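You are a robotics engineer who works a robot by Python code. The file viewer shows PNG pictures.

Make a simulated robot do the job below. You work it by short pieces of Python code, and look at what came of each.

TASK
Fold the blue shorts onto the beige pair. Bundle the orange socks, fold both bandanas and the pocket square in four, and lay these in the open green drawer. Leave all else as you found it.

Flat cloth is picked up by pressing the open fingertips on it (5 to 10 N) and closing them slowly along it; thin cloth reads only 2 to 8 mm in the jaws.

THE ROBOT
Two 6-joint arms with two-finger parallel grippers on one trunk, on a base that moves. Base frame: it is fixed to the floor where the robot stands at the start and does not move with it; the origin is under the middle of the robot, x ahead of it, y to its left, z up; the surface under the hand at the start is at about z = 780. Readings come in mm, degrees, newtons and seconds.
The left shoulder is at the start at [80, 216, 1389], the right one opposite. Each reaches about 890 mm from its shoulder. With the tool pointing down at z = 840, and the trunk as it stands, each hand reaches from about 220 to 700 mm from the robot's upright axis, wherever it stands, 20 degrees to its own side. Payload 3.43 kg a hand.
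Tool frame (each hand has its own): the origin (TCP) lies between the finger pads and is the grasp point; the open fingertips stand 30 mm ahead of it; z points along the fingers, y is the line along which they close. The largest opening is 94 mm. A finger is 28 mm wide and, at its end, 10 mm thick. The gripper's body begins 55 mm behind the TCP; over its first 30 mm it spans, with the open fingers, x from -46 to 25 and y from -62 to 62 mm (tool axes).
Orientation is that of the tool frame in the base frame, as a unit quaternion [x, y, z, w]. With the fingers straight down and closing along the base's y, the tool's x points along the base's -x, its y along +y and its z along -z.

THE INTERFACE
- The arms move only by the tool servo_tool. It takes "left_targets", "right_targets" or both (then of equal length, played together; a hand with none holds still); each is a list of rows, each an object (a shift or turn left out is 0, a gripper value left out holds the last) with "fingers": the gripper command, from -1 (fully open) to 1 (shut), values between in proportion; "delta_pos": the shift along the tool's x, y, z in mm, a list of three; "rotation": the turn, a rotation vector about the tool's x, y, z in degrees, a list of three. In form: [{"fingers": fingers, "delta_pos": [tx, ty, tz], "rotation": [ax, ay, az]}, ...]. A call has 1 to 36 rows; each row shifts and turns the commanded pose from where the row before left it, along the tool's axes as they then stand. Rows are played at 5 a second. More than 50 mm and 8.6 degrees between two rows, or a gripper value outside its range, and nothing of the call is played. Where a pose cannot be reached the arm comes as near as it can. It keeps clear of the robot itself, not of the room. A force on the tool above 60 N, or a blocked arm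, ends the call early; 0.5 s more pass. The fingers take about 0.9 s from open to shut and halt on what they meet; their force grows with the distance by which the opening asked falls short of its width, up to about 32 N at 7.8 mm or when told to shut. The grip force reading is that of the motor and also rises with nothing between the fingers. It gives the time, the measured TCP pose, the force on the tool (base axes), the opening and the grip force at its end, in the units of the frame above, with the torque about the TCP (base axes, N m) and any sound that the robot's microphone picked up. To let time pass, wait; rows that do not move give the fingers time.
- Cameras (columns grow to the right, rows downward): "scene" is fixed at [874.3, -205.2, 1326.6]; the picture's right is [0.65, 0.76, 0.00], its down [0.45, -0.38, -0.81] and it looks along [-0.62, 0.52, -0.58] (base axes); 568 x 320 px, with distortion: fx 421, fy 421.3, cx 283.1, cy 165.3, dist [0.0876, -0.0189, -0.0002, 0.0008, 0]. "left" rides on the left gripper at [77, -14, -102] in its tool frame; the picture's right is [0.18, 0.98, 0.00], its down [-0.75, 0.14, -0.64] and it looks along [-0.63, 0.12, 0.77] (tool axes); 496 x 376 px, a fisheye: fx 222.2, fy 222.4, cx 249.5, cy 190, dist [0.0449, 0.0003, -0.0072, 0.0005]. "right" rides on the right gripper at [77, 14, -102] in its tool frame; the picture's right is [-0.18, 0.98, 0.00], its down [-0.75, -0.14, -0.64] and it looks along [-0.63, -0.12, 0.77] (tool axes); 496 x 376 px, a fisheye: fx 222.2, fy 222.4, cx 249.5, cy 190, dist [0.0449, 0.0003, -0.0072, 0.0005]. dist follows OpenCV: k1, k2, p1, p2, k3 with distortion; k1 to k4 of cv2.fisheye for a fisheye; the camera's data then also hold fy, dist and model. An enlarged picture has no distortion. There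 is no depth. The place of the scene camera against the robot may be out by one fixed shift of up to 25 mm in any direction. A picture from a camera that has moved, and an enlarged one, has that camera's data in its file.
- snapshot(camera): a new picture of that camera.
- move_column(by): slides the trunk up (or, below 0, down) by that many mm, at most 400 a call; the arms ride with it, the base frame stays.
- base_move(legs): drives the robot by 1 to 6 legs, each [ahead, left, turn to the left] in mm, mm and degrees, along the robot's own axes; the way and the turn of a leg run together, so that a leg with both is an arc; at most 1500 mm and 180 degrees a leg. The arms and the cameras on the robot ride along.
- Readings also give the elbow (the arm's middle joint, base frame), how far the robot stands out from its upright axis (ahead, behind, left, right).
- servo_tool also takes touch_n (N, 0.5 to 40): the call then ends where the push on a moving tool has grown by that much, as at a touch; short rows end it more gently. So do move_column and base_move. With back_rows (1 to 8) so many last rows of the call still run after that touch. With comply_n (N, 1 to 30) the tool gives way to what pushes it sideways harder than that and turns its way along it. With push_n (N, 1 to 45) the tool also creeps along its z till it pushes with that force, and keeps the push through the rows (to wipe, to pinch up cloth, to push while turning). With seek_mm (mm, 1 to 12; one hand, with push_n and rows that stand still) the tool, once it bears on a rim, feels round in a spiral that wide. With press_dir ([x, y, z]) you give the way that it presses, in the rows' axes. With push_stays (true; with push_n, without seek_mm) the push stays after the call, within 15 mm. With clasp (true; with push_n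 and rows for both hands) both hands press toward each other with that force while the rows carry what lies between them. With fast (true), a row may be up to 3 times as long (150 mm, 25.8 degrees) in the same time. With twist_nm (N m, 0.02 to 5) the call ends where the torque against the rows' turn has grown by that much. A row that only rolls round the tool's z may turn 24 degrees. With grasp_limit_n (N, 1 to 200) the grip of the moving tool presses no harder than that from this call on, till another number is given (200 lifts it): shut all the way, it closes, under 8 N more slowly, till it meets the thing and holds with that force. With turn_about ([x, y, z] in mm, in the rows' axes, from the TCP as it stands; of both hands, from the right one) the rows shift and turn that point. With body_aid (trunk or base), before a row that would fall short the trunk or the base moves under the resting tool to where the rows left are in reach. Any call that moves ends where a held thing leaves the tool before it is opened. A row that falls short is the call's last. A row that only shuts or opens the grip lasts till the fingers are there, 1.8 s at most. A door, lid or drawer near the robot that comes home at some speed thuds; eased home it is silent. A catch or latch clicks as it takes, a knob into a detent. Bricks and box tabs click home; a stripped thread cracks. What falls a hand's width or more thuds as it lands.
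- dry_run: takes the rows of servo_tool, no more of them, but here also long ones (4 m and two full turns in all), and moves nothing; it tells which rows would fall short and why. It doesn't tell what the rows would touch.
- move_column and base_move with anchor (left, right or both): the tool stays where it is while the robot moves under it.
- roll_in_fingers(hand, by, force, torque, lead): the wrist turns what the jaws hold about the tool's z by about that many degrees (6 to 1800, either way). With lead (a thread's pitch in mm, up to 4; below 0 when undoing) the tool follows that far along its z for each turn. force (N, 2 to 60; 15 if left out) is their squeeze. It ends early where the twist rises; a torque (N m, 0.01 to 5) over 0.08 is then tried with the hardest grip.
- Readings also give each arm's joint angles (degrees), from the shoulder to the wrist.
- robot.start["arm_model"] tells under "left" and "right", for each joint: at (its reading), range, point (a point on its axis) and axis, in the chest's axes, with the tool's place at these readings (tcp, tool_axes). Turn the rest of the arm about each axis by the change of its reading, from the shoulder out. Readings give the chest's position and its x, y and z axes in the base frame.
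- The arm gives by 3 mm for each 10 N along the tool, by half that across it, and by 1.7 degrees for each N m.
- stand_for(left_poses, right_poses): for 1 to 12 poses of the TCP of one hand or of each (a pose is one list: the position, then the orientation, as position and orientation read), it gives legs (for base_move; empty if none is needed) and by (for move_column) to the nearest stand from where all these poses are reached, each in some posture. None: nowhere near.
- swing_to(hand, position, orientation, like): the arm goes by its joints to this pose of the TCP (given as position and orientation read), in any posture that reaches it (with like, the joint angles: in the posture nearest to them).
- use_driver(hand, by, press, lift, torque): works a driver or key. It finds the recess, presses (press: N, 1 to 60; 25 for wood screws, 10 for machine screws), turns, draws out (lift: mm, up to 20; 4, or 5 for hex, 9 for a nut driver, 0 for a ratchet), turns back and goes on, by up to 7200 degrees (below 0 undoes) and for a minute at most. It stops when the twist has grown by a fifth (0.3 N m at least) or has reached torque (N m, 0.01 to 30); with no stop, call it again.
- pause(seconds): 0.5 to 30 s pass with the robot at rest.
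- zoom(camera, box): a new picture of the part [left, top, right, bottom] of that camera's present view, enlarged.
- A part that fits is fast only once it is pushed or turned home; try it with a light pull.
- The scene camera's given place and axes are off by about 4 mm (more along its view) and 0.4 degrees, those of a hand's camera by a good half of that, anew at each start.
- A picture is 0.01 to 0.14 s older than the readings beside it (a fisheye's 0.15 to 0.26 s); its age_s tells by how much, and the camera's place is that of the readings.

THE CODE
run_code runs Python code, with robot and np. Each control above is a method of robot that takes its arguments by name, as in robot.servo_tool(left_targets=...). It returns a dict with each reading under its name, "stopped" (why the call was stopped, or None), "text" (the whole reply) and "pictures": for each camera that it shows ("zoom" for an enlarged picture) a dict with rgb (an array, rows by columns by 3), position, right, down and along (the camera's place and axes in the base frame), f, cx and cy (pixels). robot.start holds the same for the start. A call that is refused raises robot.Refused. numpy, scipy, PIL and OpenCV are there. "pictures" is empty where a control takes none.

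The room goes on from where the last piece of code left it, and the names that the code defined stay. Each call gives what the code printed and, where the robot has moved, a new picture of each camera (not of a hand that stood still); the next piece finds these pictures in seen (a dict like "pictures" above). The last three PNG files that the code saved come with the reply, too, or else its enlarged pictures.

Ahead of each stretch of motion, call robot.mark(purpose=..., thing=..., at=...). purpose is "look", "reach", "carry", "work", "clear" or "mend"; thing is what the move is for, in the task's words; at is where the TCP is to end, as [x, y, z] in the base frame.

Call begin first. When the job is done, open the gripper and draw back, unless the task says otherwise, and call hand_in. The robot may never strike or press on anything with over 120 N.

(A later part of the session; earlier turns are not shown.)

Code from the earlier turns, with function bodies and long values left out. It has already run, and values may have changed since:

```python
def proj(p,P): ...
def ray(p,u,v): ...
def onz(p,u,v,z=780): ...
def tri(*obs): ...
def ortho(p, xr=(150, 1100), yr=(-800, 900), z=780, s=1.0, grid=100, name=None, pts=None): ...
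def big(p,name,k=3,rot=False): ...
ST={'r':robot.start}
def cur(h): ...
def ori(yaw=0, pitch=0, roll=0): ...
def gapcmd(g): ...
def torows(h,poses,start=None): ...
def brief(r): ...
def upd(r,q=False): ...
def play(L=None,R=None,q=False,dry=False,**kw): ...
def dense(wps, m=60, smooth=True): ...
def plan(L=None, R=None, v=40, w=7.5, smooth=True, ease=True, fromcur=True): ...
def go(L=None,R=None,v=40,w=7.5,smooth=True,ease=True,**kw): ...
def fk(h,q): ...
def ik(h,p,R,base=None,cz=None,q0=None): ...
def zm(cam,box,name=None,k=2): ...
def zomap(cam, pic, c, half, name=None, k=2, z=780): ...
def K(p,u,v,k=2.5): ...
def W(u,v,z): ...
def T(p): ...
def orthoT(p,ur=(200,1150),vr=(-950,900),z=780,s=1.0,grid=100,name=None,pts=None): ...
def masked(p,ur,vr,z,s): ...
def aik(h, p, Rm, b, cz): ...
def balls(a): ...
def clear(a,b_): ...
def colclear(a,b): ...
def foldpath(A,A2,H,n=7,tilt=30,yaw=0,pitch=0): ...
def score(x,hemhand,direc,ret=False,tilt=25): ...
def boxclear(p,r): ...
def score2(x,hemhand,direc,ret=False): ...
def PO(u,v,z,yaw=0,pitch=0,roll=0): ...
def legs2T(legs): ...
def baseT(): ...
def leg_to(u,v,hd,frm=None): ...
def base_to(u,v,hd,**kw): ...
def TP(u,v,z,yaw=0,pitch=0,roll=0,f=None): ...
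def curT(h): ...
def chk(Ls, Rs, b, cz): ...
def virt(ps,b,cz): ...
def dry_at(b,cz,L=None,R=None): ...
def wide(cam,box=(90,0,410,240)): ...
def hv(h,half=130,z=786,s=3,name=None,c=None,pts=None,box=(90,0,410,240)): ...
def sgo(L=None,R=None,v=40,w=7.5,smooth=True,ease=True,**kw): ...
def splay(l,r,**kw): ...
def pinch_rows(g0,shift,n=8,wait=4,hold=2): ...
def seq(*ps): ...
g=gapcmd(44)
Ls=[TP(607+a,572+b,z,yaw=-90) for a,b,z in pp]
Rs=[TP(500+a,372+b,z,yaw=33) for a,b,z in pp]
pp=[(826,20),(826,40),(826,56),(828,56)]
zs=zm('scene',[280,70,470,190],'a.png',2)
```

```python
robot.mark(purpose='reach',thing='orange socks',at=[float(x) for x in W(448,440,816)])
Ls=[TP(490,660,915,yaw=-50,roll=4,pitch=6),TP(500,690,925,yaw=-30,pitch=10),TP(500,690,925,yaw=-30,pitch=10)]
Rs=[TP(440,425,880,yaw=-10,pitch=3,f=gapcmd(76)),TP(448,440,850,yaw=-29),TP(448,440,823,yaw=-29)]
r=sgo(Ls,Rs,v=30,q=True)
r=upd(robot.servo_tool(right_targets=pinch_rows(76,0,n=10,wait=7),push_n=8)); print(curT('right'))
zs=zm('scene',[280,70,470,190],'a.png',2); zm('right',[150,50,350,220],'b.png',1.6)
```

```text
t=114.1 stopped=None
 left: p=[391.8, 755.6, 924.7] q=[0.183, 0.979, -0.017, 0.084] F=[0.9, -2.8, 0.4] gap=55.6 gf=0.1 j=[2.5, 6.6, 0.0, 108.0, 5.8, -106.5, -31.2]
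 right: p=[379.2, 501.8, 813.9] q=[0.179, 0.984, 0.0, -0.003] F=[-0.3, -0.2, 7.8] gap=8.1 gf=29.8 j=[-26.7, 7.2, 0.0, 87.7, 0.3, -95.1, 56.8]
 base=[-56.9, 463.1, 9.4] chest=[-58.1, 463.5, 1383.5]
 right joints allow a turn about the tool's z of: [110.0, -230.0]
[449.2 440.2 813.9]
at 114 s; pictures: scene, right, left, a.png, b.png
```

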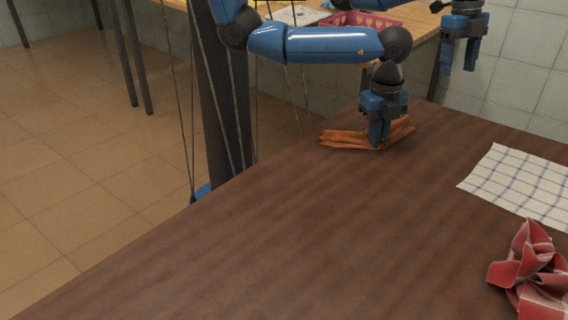

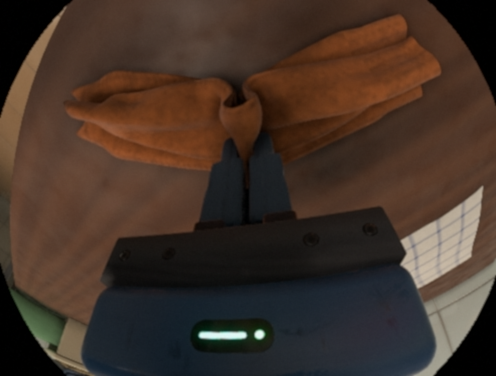

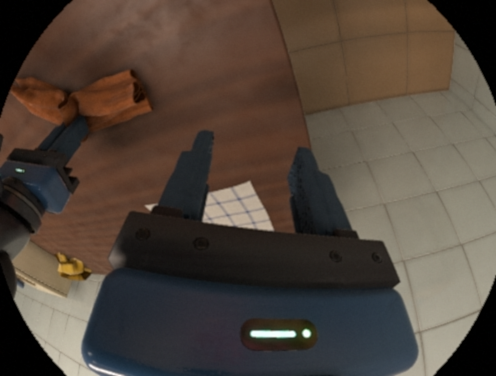

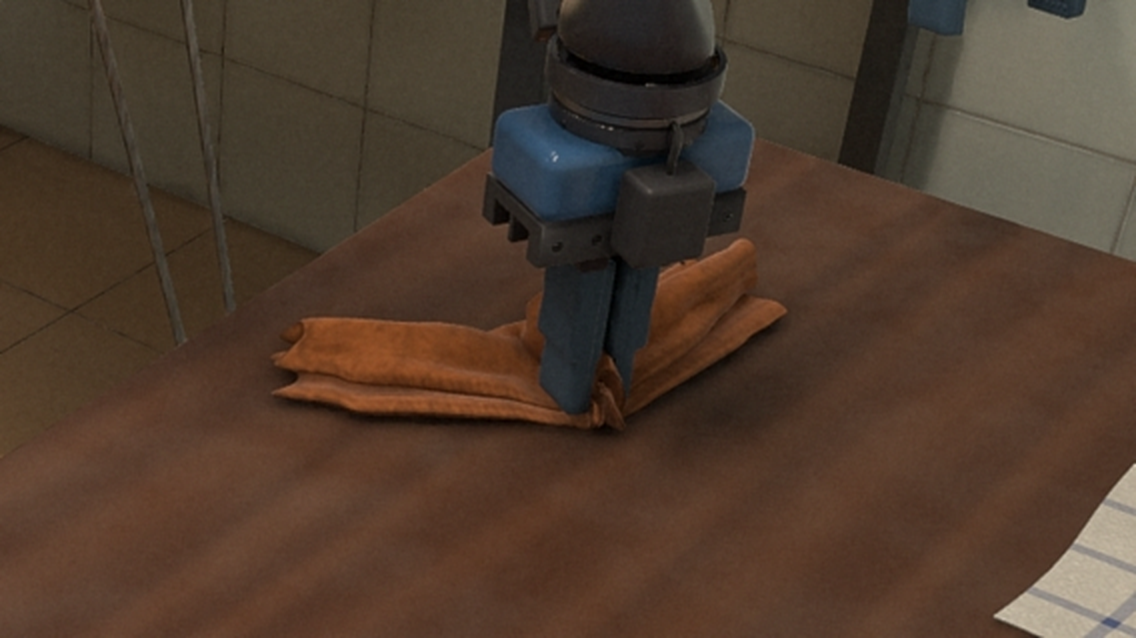

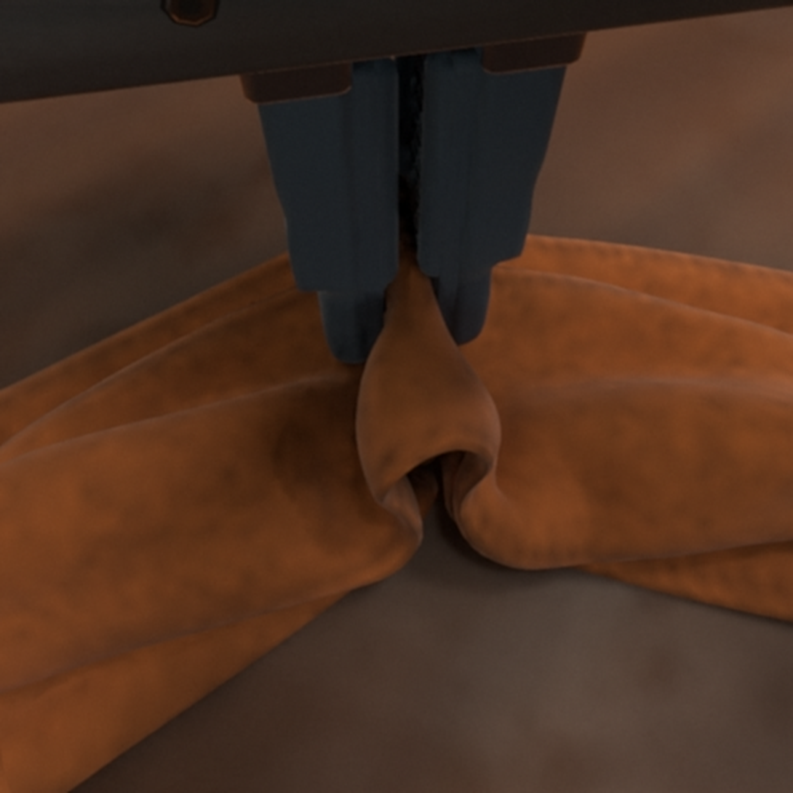

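```python
robot.mark(purpose='work',thing='orange socks',at=[float(x) for x in W(540,450,975)])
Rs=[TP(465,442,890,yaw=-22,pitch=3),TP(540,450,975,yaw=-5,pitch=10,roll=12)]
r=sgo(None,Rs,v=28)
zs=zm('scene',[300,20,520,200],'a.png',2)
```

```text
t=116.1 stopped=None
 left: p=[392.3, 755.6, 924.4] q=[0.183, 0.979, -0.017, 0.084] F=[1.5, -2.4, 0.5] gap=55.6 gf=0.1 j=[2.5, 6.6, 0.0, 108.0, 5.8, -106.5, -31.2]
 right: p=[466.8, 523.9, 972.0] q=[-0.04, 0.99, 0.106, 0.085] F=[1.6, 0.2, 1.8] gap=7.8 gf=29.3 j=[-20.2, 16.6, 0.0, 102.7, 6.4, -104.8, 27.7]
 base=[-56.9, 463.1, 9.4] chest=[-57.3, 463.5, 1383.5]
 right joints allow a turn about the tool's z of: [140.0, -200.0]
at 116 s; pictures: scene, right, a.png
```

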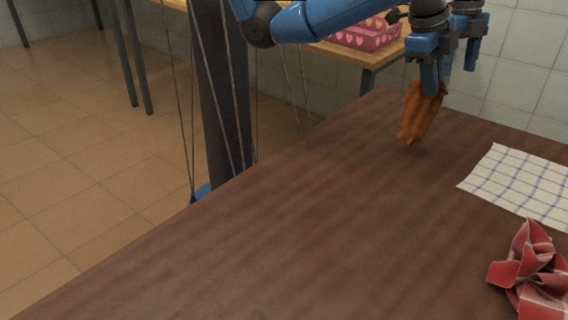

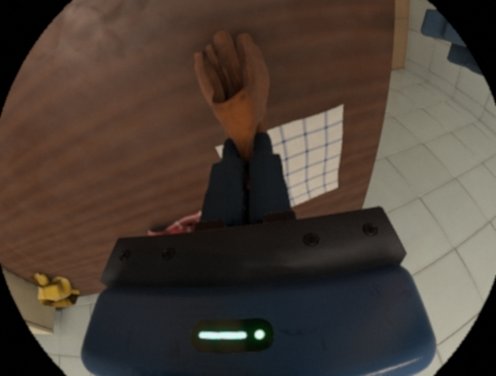

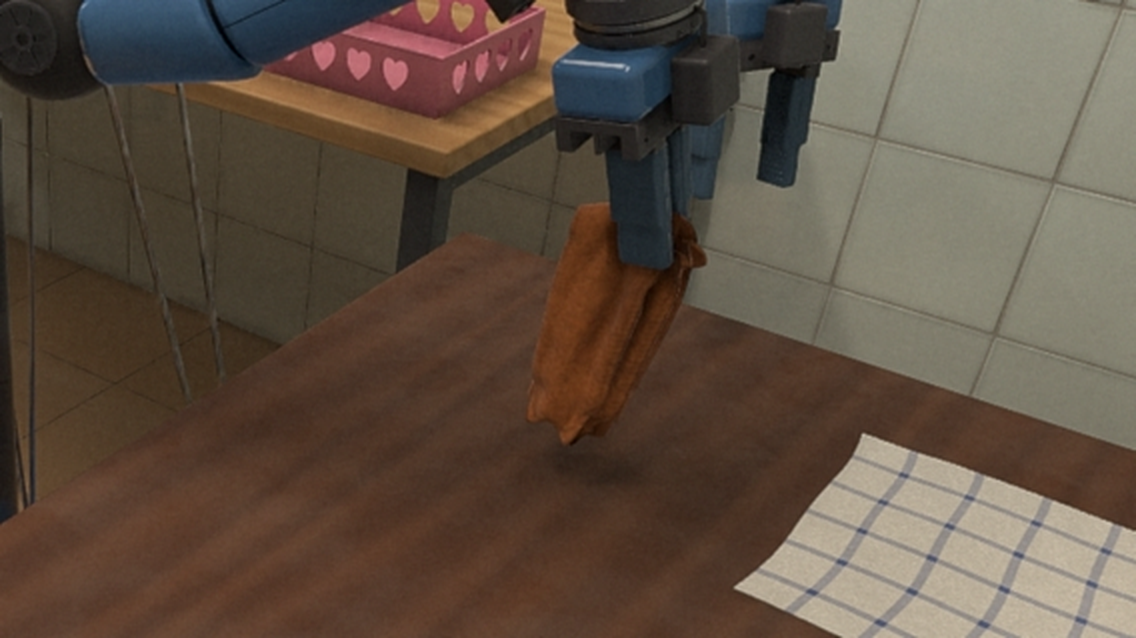

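```python
robot.mark(purpose='work',thing='orange socks',at=[float(x) for x in W(530,250,816)])
Rs=[TP(540,415,945,yaw=0,pitch=6,roll=28),TP(535,335,870,roll=42),TP(530,250,816,roll=48)]
r=sgo(None,Rs,v=25,q=True)
robot.mark(purpose='clear',thing='orange socks',at=[float(x) for x in W(490,260,900)])
g=gapcmd(36)
splay(None,[TP(530,254,821,roll=48,f=g),TP(530,258,826,roll=48,f=g),TP(530,258,826,roll=48)],q=True)
r=sgo(None,[TP(530,215,842,roll=48),TP(515,215,885,roll=30),TP(490,280,905,roll=0,yaw=10,pitch=3,f=gapcmd(80))],v=30)
zs=zm('scene',[260,100,460,240],'a.png',2); a=hv('right',half=150,z=795,c=(490,320))
```

```text
t=123.0 stopped=None
 left: p=[392.3, 755.6, 924.5] q=[0.183, 0.979, -0.017, 0.084] F=[1.9, -0.8, -0.8] gap=55.6 gf=0.0 j=[2.5, 6.6, 0.0, 108.0, 5.8, -106.5, -31.2]
 right: p=[443.5, 348.5, 905.5] q=[-0.162, 0.986, 0.004, 0.029] F=[-0.2, -0.3, 2.2] gap=80.5 gf=0.1 j=[-2.6, 6.0, 0.0, 105.8, 0.4, -108.4, -6.4]
 base=[-57.0, 463.1, 9.4] chest=[-57.4, 463.6, 1383.5]
 right joints allow a turn about the tool's z of: [170.0, -160.0]
at 123 s; pictures: scene, right, a.png, right.png
```

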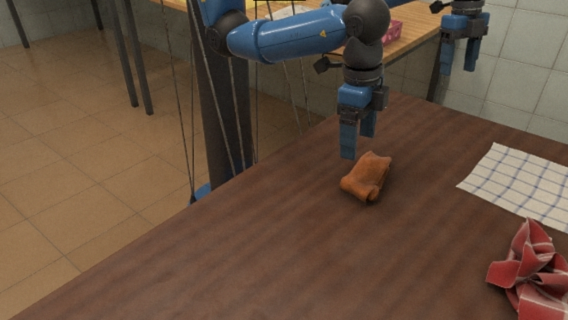

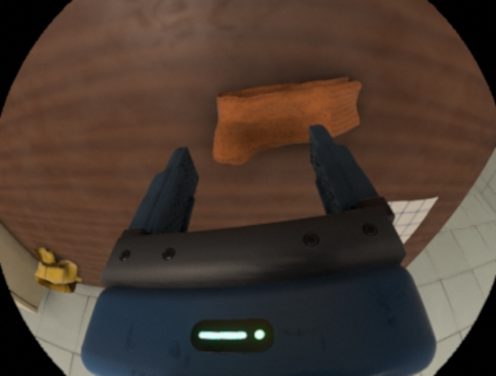

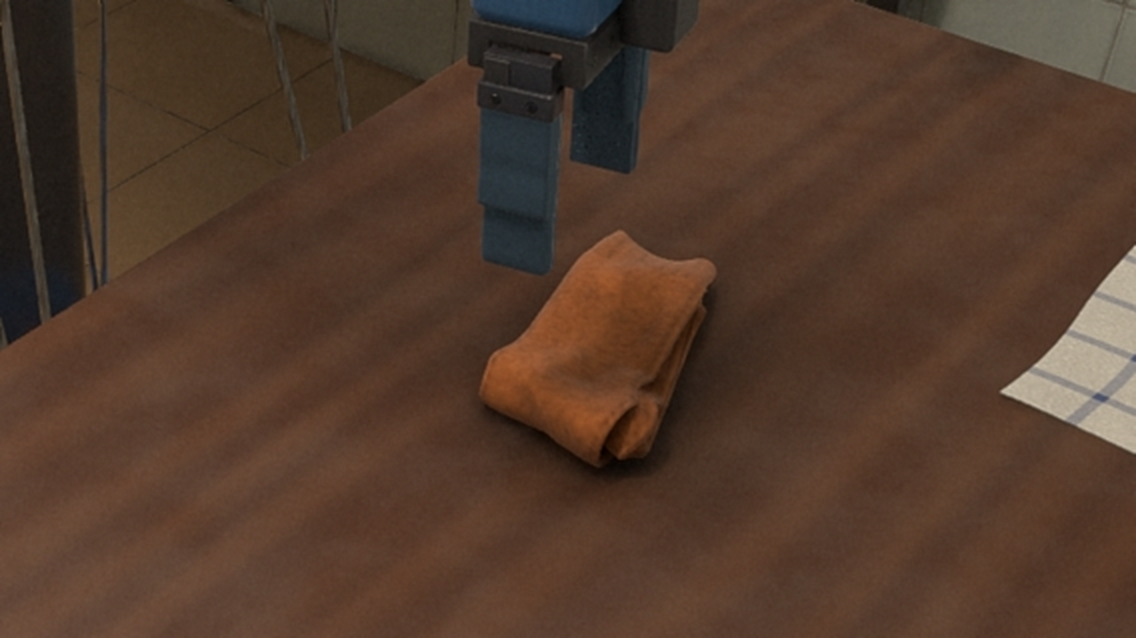

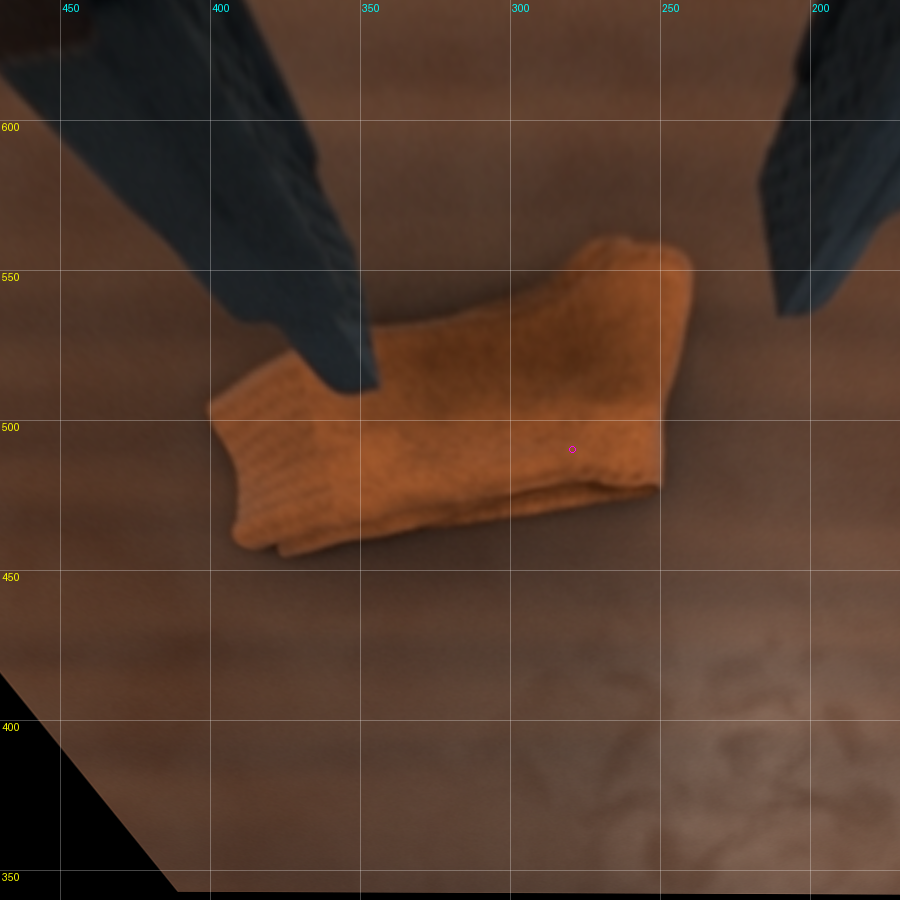

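```python
robot.mark(purpose='reach',thing='orange socks',at=[float(x) for x in W(503,318,818)])
r=sgo(None,[TP(502,316,860,yaw=12,f=gapcmd(86)),TP(503,318,826,yaw=12)],v=25,q=True)
r=upd(robot.servo_tool(right_targets=pinch_rows(86,0,n=11,wait=7),push_n=9)); print(curT('right'))
zs=zm('scene',[280,110,440,230],'a.png',1.6); zm('right',[150,50,350,220],'b.png',1.6)
```

```text
t=130.1 stopped=None
 left: p=[391.7, 755.7, 924.7] q=[0.183, 0.979, -0.017, 0.084] F=[2.2, -0.9, -0.6] gap=55.6 gf=0.1 j=[2.5, 6.6, 0.0, 108.0, 5.8, -106.5, -31.2]
 right: p=[450.6, 389.4, 820.0] q=[-0.175, 0.984, 0.002, -0.001] F=[2.2, -0.5, 8.8] gap=14.0 gf=30.5 j=[-7.9, 9.1, 0.0, 86.3, 0.3, -95.6, -2.7]
 base=[-56.9, 463.1, 9.4] chest=[-58.3, 463.7, 1383.5]
 right joints allow a turn about the tool's z of: [170.0, -170.0]
[503.2 318.5 820. ]
at 130 s; pictures: scene, right, a.png, b.png
```

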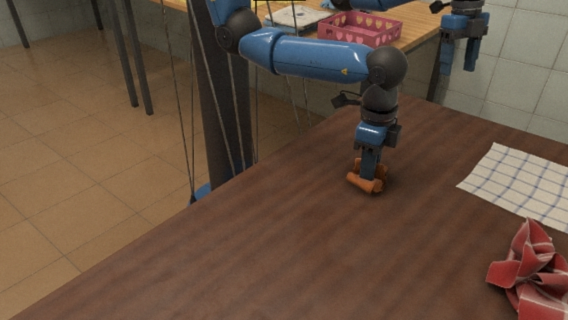

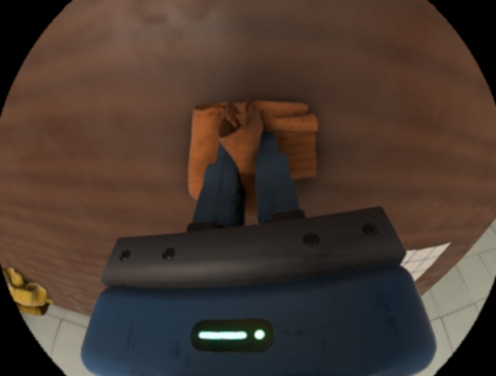

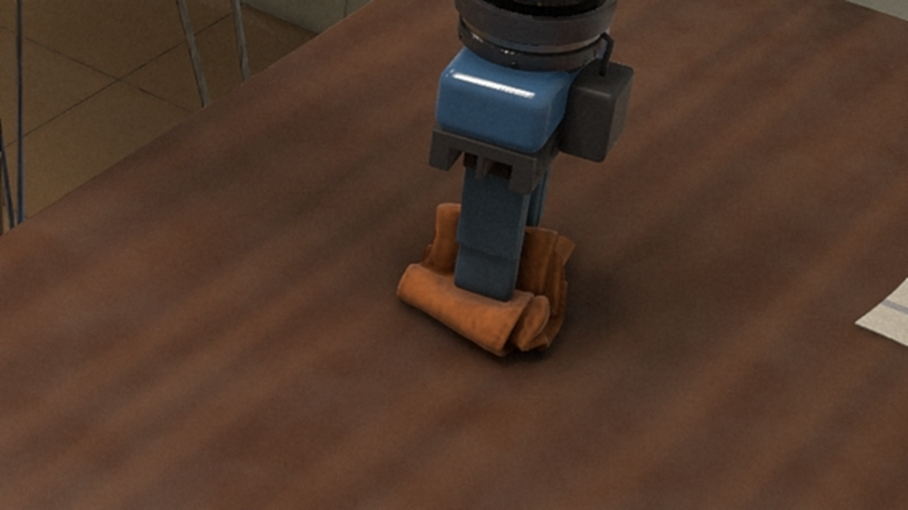

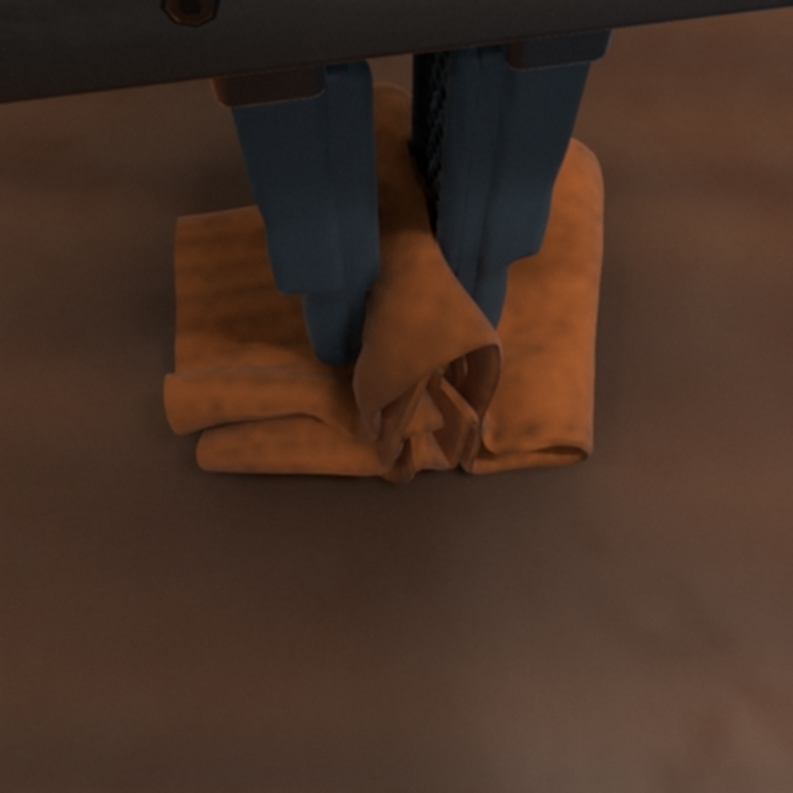

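```python
robot.mark(purpose='carry',thing='orange socks',at=[float(x) for x in W(410,-680,1040)])
upd(robot.move_column(by=118),q=True)
r=sgo(None,[TP(480,290,995,yaw=8,pitch=4,roll=-5),TP(430,215,1040,yaw=0,pitch=10,roll=-15)],v=35,q=True)
print(ST['r']['right_finger_gap'])
zm('right',[150,50,350,220],'a.png',1.4)
Pred1=zm('left',[40,130,230,260])
r=base_to(0,-420,0); print(curT('left'),curT('right'))
zr_=zm('right',[0,0,496,230]); orthoT(zr_,(150,600),(-900,-380),z=807,s=1.8,grid=50,name='b.png',pts=[curT('right')])
```

```text
13.8
t=140.2 stopped=None
 left: p=[520.8, -150.0, 1042.5] q=[0.192, 0.978, -0.019, 0.083] F=[1.6, -0.7, 0.5] gap=55.6 gf=0.1 j=[2.5, 6.7, 0.0, 108.0, 5.8, -106.5, -31.2]
 right: p=[512.8, -629.9, 1040.3] q=[-0.056, 0.986, -0.123, 0.097] F=[0.5, 0.5, 1.2] gap=13.8 gf=29.7 j=[-1.7, -6.7, 0.0, 121.2, -15.8, -104.5, -1.6]
 base=[67.6, -435.8, 8.5] chest=[65.8, -434.1, 1501.2]
baseT [   2.4 -441.     0. ]
[ 492.9 -225.3 1042.5] [ 414.1 -698.8 1040.3]
at 140 s; pictures: scene, right, left, a.png, b.png
```

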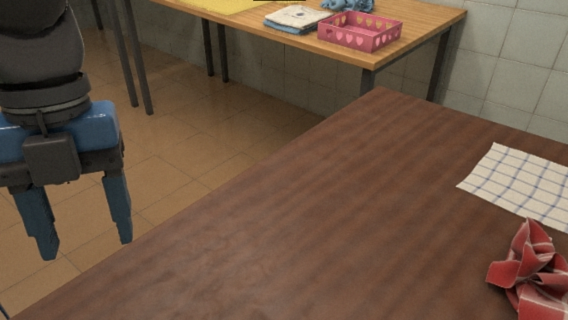

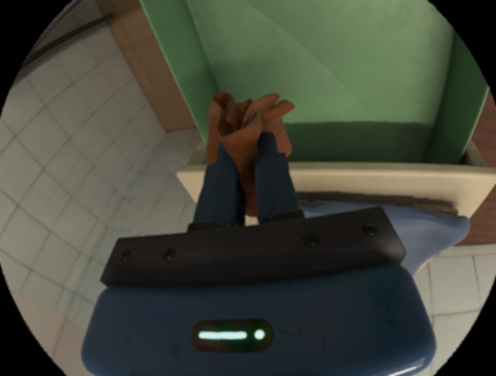

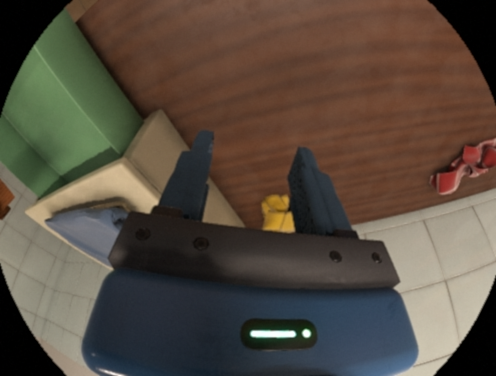

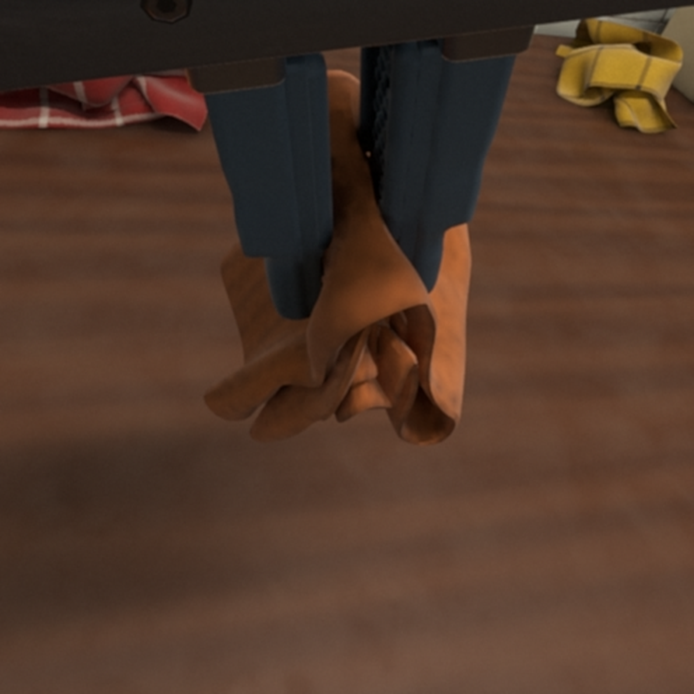

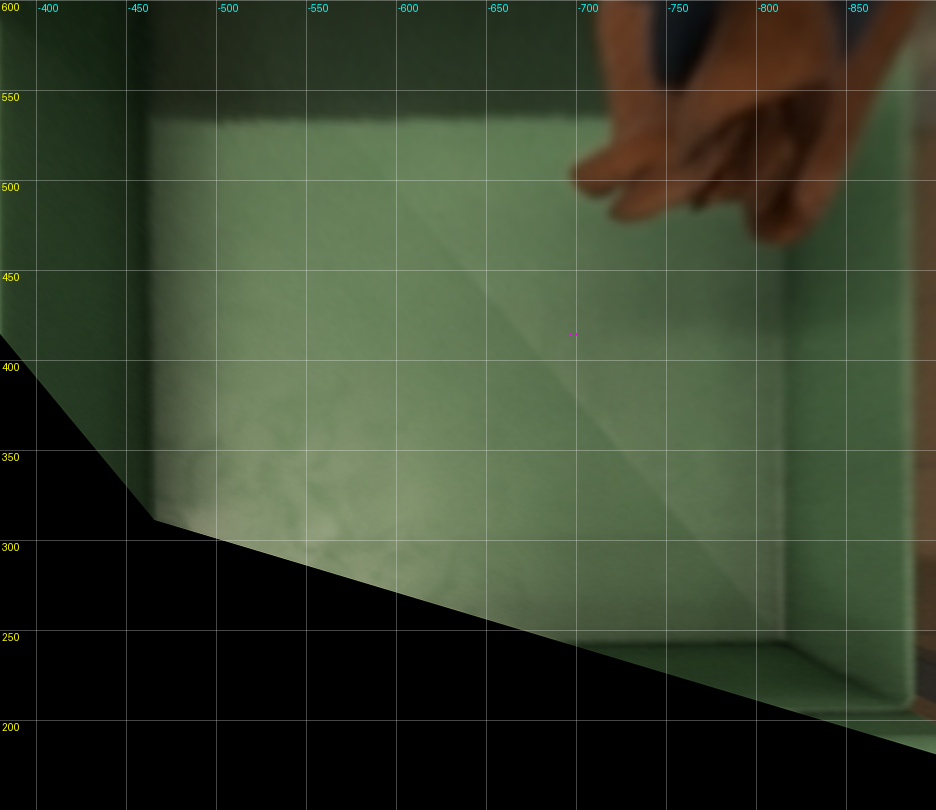

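```python
robot.mark(purpose='carry',thing='orange socks',at=[float(x) for x in W(430,-742,846)])
Rs=[TP(425,-735,950,pitch=3,roll=-35),TP(430,-750,875,roll=-48),TP(430,-742,846,roll=-52)]
chk([TP(493,-225,1042,yaw=-30,pitch=10)]*3,Rs,baseT(),1501)
r=sgo(None,Rs,v=28); print(curT('right'))
zm('right',[130,40,370,230],'a.png',1.8)
```

```text
L [ 493. -225. 1042.] [  3.  12. 103. 106.] vio 0 R [ 425. -735.  950.] [ 7.  3. 91. 94.] vio 0 arm-arm 281 col 64 box 37
L [ 493. -225. 1042.] [  3.  12. 103. 106.] vio 0 R [ 430. -750.  875.] [10. 10. 63. 85.] vio 0 arm-arm 272 col 75 box -48
L [ 493. -225. 1042.] [  3.  12. 103. 106.] vio 0 R [ 430. -742.  846.] [12. 14. 49. 83.] vio 0 arm-arm 268 col 82 box -48
t=143.0 stopped=None
 left: p=[521.0, -150.6, 1042.5] q=[0.192, 0.978, -0.018, 0.084] F=[1.4, -0.7, 0.1] gap=55.6 gf=0.1 j=[2.5, 6.7, 0.0, 108.0, 5.8, -106.5, -31.2]
 right: p=[535.2, -670.4, 846.0] q=[-0.066, 0.897, -0.436, 0.031] F=[2.7, 0.1, 2.6] gap=13.5 gf=27.7 j=[-12.0, 8.5, 0.0, 54.8, -50.8, -82.6, 28.2]
 base=[67.6, -436.0, 8.5] chest=[66.0, -434.8, 1501.3]
 right joints allow a turn about the tool's z of: [140.0, -200.0]
[ 430.2 -742.1  846. ]
at 143 s; pictures: scene, right, a.png
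```

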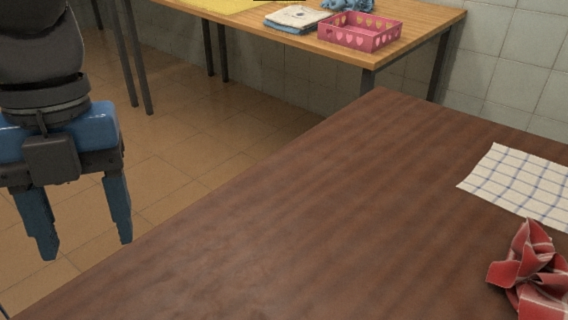

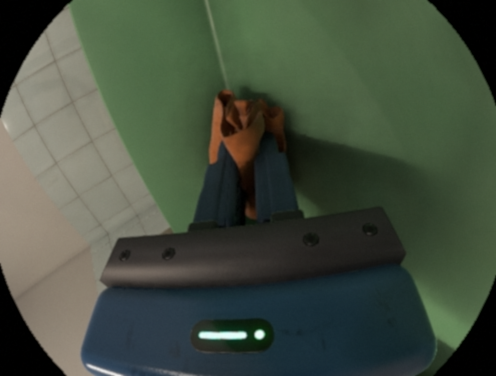

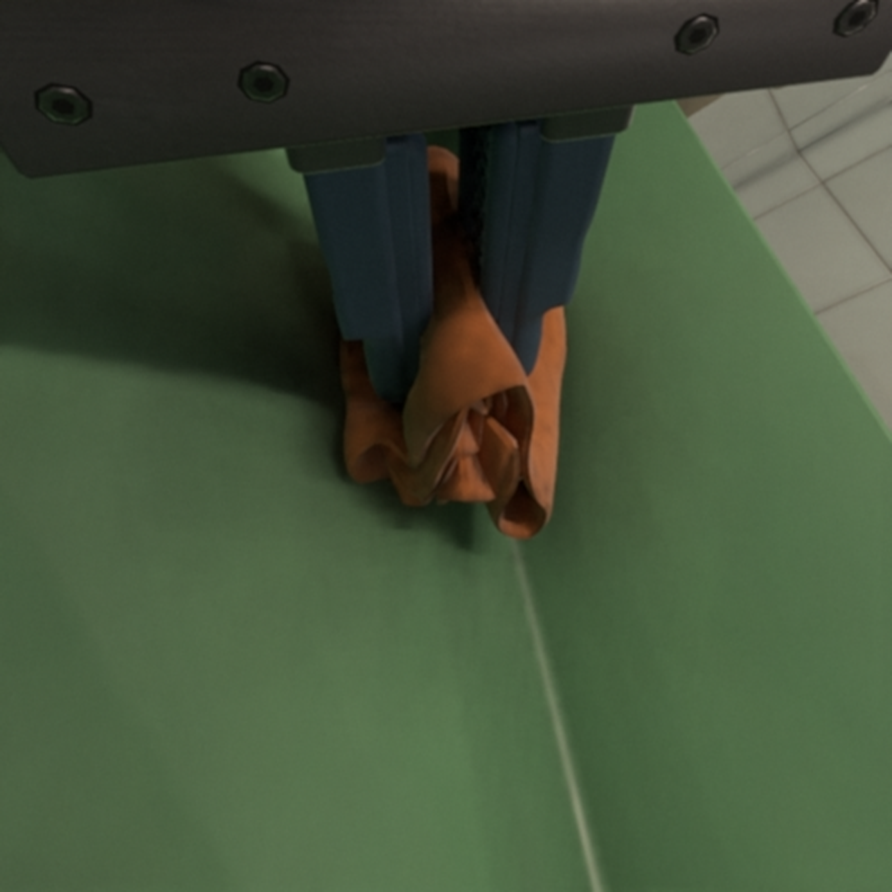

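```python
robot.mark(purpose='clear',thing='orange socks',at=[float(x) for x in W(400,-660,1000)])
pp=[(-735,845,1),(-730,845,1),(-732,849,gapcmd(22)),(-734,852,gapcmd(30)),(-736,855,gapcmd(38)),(-738,858,gapcmd(46)),(-738,858,gapcmd(46))]
splay(None,[TP(430,v,z,roll=-52,f=f) for v,z,f in pp],q=True)
r=sgo(None,[TP(430,-712,868,roll=-52),TP(428,-682,890,roll=-50),TP(400,-680,965,roll=-20,pitch=3),TP(385,-680,1000,roll=-5,pitch=5)],v=25)
zm('right',[120,20,320,190],'a.png',1.8)
```

```text
t=147.7 stopped=None
 left: p=[521.0, -150.7, 1042.5] q=[0.192, 0.978, -0.018, 0.084] F=[1.4, -1.7, -0.2] gap=55.6 gf=0.0 j=[2.5, 6.7, 0.0, 108.0, 5.8, -106.5, -31.2]
 right: p=[481.2, -614.7, 1000.0] q=[-0.072, 0.995, -0.041, 0.048] F=[2.5, -0.2, 0.5] gap=45.6 gf=0.0 j=[1.0, -10.1, 0.0, 118.5, -5.2, -103.2, -2.2]
 base=[67.6, -436.0, 8.5] chest=[66.0, -435.0, 1501.2]
 right joints allow a turn about the tool's z of: [170.0, -170.0]
at 148 s; pictures: scene, right, a.png
```

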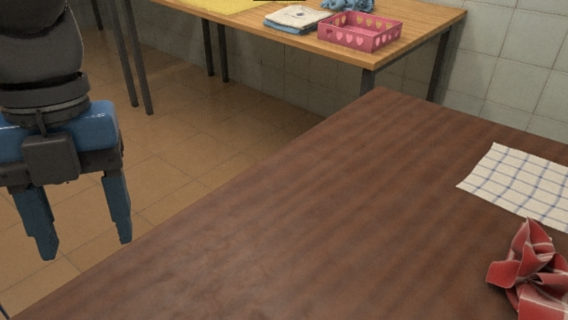

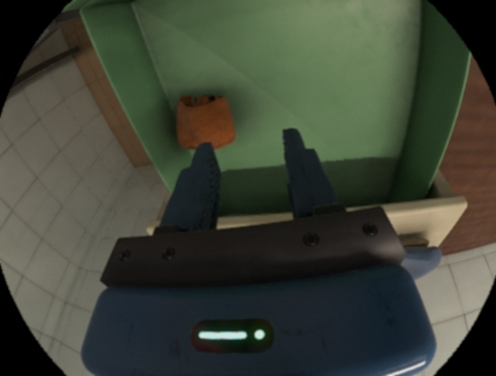

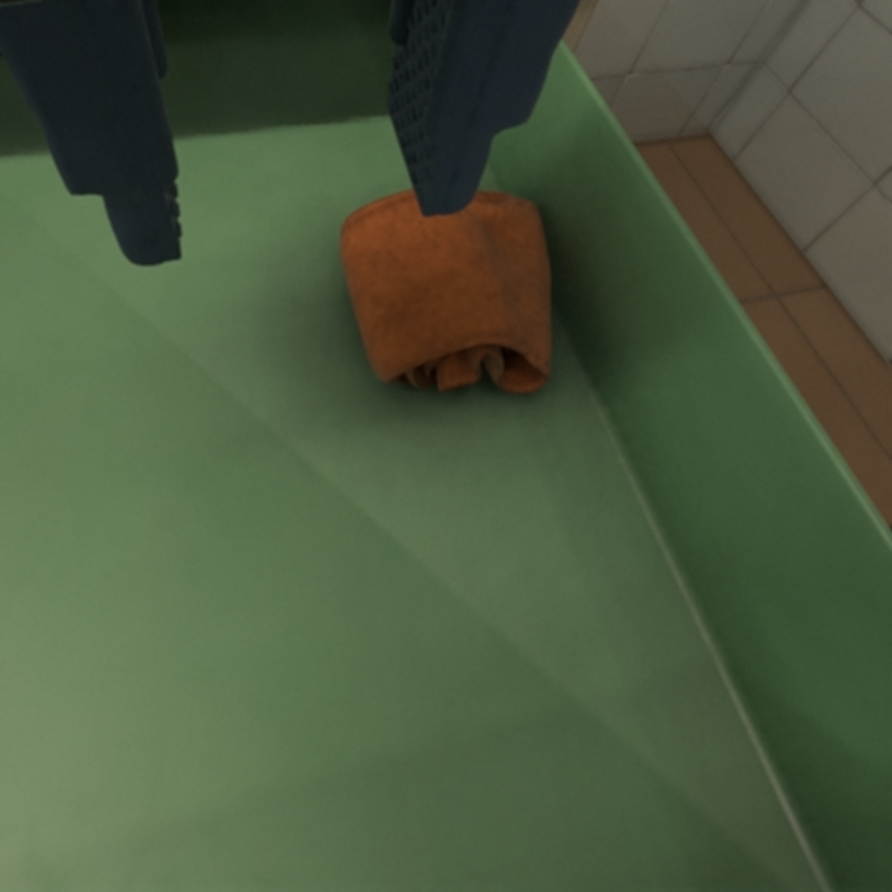

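```python
robot.mark(purpose='reach',thing='yellow bandana',at=[float(x) for x in W(770,-290,920)])
r=base_to(110,-110,0); print(curT('left'),curT('right'))
upd(robot.move_column(by=-130),q=True)
Ls=[TP(700,0,930,yaw=-40,pitch=12,roll=5),TP(790,-120,915,yaw=-52,pitch=15,roll=18)]; Rs=[TP(640,-310,905,pitch=12),TP(760,-290,915,pitch=18)]
chk(Ls,Rs,baseT(),1371)
```

```text
t=150.6 stopped=None
 left: p=[575.6, 204.7, 1042.0] q=[0.192, 0.978, -0.019, 0.083] F=[1.7, -1.3, -1.4] gap=55.6 gf=0.0 j=[2.5, 6.7, 0.0, 108.0, 5.8, -106.5, -31.2]
 right: p=[536.3, -259.6, 1000.4] q=[-0.071, 0.995, -0.044, 0.045] F=[0.9, -0.2, 1.3] gap=45.6 gf=0.1 j=[1.0, -9.9, 0.0, 118.4, -5.4, -103.6, -2.1]
 base=[120.4, -82.1, 8.6] chest=[120.9, -79.1, 1501.2]
baseT [ 1.069e+02 -9.900e+01  1.000e-01]
[ 599.5  117.4 1042. ] [ 492.  -336.  1000.4]
L [700.   0. 930.] [-12.  28.  83.  98.] vio 0 R [ 640. -310.  905.] [  1.  16.  96. 100.] vio 0 arm-arm 185 col 102 box 59
L [ 790. -120.  915.] [-24.  44.  51.  74.] vio 0 R [ 760. -290.  915.] [ 3. 32. 73. 87.] vio 0 arm-arm 36 col 135 box 80
at 153 s; pictures: scene, right, left
```

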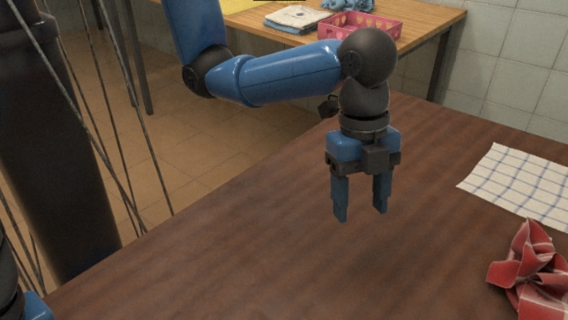

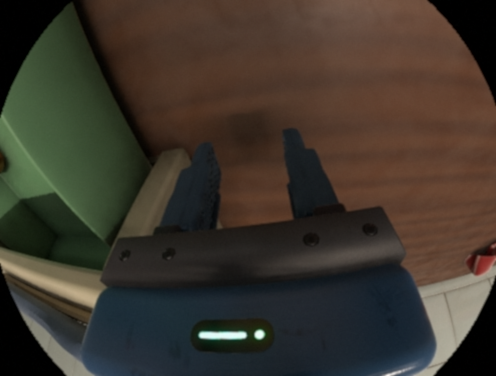

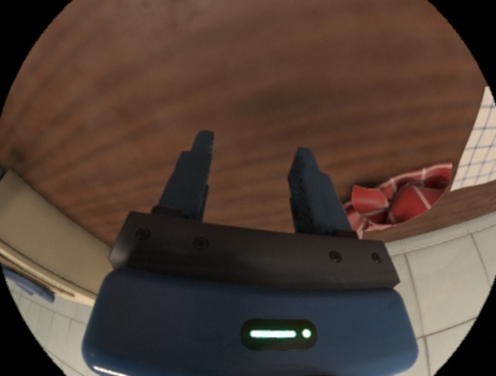

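```python
Pred2=zm('left',[330,140,470,260])
Ls=[TP(710,10,935,yaw=-42,pitch=14,roll=5,f=-1),TP(800,-105,920,yaw=-55,pitch=17,roll=20)]; Rs=[TP(640,-310,905,pitch=12,f=-1),TP(770,-290,915,pitch=22)]
r=sgo(Ls,Rs)
P3=dict(left=robot.snapshot(camera='left')['pictures']['left'],right=robot.snapshot(camera='right')['pictures']['right'])
yl=zomap('left',P3['left'],W(915,-295,810),95,'a.png',2.2); yr=zomap('right',P3['right'],W(915,-295,810),95,'b.png',2.2)
```

```text
t=155.5 stopped=None
 left: p=[807.1, 14.6, 919.0] q=[0.362, 0.905, 0.101, 0.201] F=[2.1, -0.7, -1.8] gap=93.7 gf=0.0 j=[-22.5, 36.8, 0.0, 59.9, -8.5, -72.2, -28.9]
 right: p=[804.8, -172.9, 914.5] q=[-0.073, 0.979, 0.014, 0.191] F=[0.5, 0.6, 2.3] gap=94.0 gf=0.2 j=[-2.7, 25.6, 0.0, 79.1, -1.1, -82.6, 2.6]
 base=[120.4, -82.4, 8.6] chest=[120.9, -81.5, 1371.0]
 left joints allow a turn about the tool's z of: [140.0, -200.0] | right joints allow a turn about the tool's z of: [170.0, -170.0]
at 156 s; pictures: scene, right, left, a.png, b.png
```

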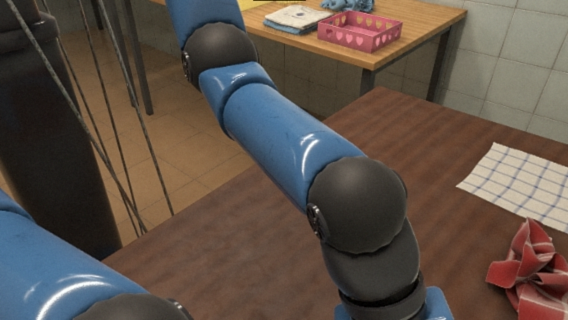

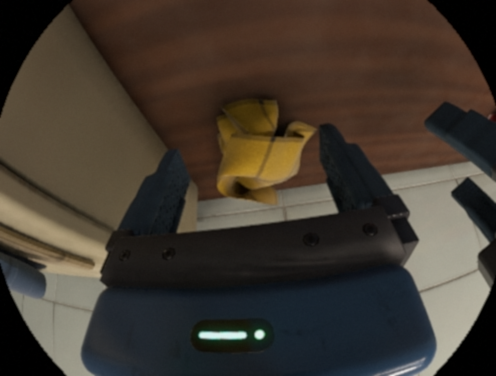

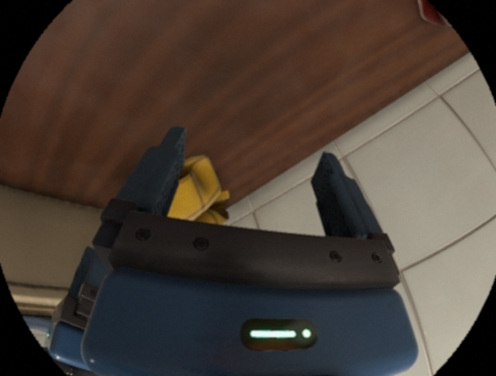

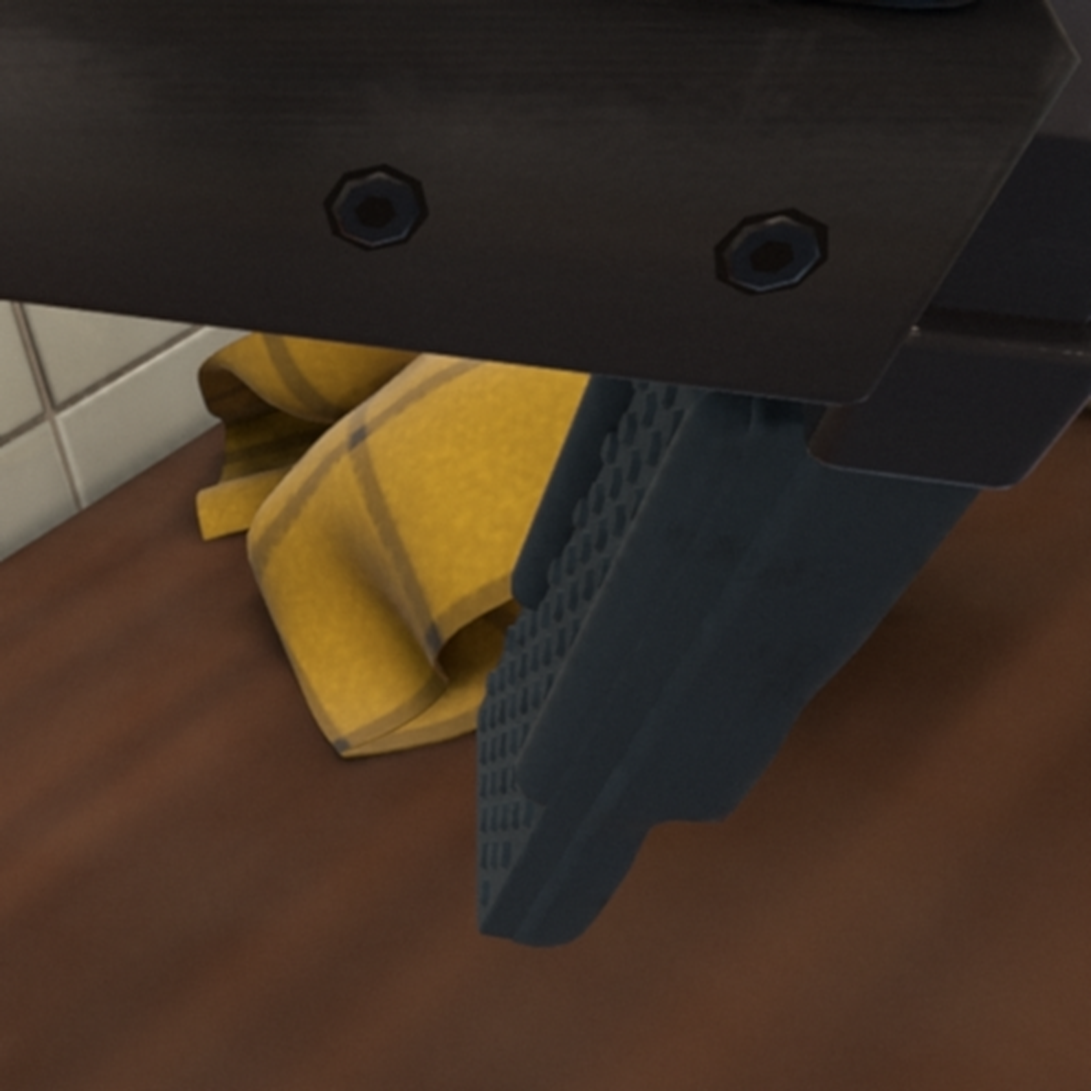

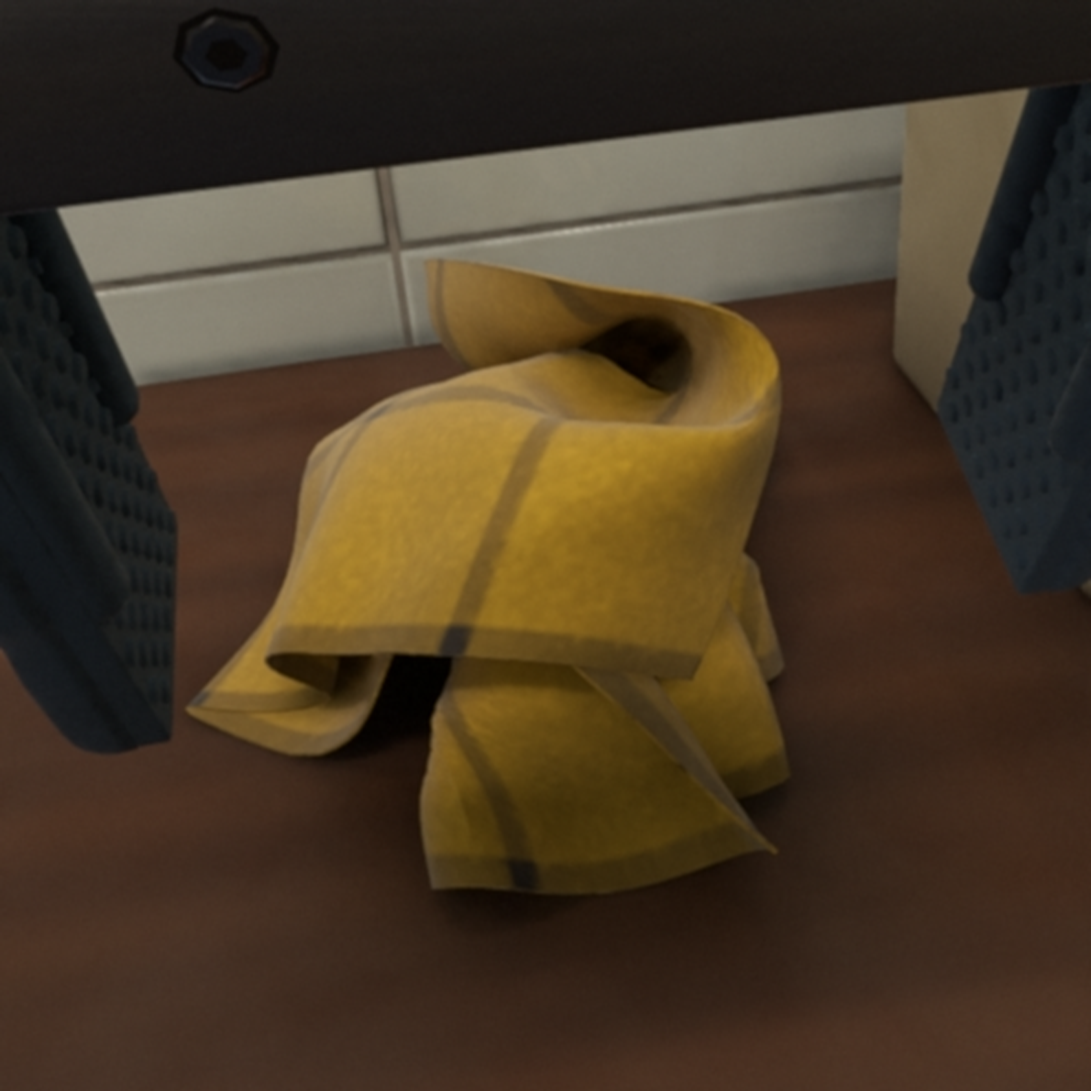

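```python
r=sgo([TP(830,-110,905,yaw=-70,pitch=10,roll=20)],[TP(815,-305,895,pitch=16)],v=25)
P4=dict(left=robot.snapshot(camera='left')['pictures']['left'],right=robot.snapshot(camera='right')['pictures']['right'])
yl2=zomap('left',P4['left'],W(890,-295,810),95,'a.png',2.2); yr2=zomap('right',P4['right'],W(890,-295,810),95,'b.png',2.2)
```

```text
t=156.7 stopped=None
 left: p=[836.8, 14.7, 904.9] q=[0.487, 0.852, 0.103, 0.162] F=[2.1, 1.0, -0.5] gap=93.7 gf=0.0 j=[-21.1, 47.6, 0.0, 38.3, -6.3, -64.7, -45.2]
 right: p=[850.6, -181.5, 895.0] q=[-0.074, 0.988, 0.011, 0.138] F=[0.4, 0.9, 2.1] gap=94.0 gf=0.0 j=[-0.8, 38.0, 0.0, 55.8, -0.1, -77.9, 0.8]
 base=[120.4, -82.4, 8.6] chest=[120.3, -81.5, 1371.0]
 left joints allow a turn about the tool's z of: [120.0, -210.0] | right joints allow a turn about the tool's z of: [170.0, -170.0]
at 157 s; pictures: scene, right, left, a.png, b.png
```

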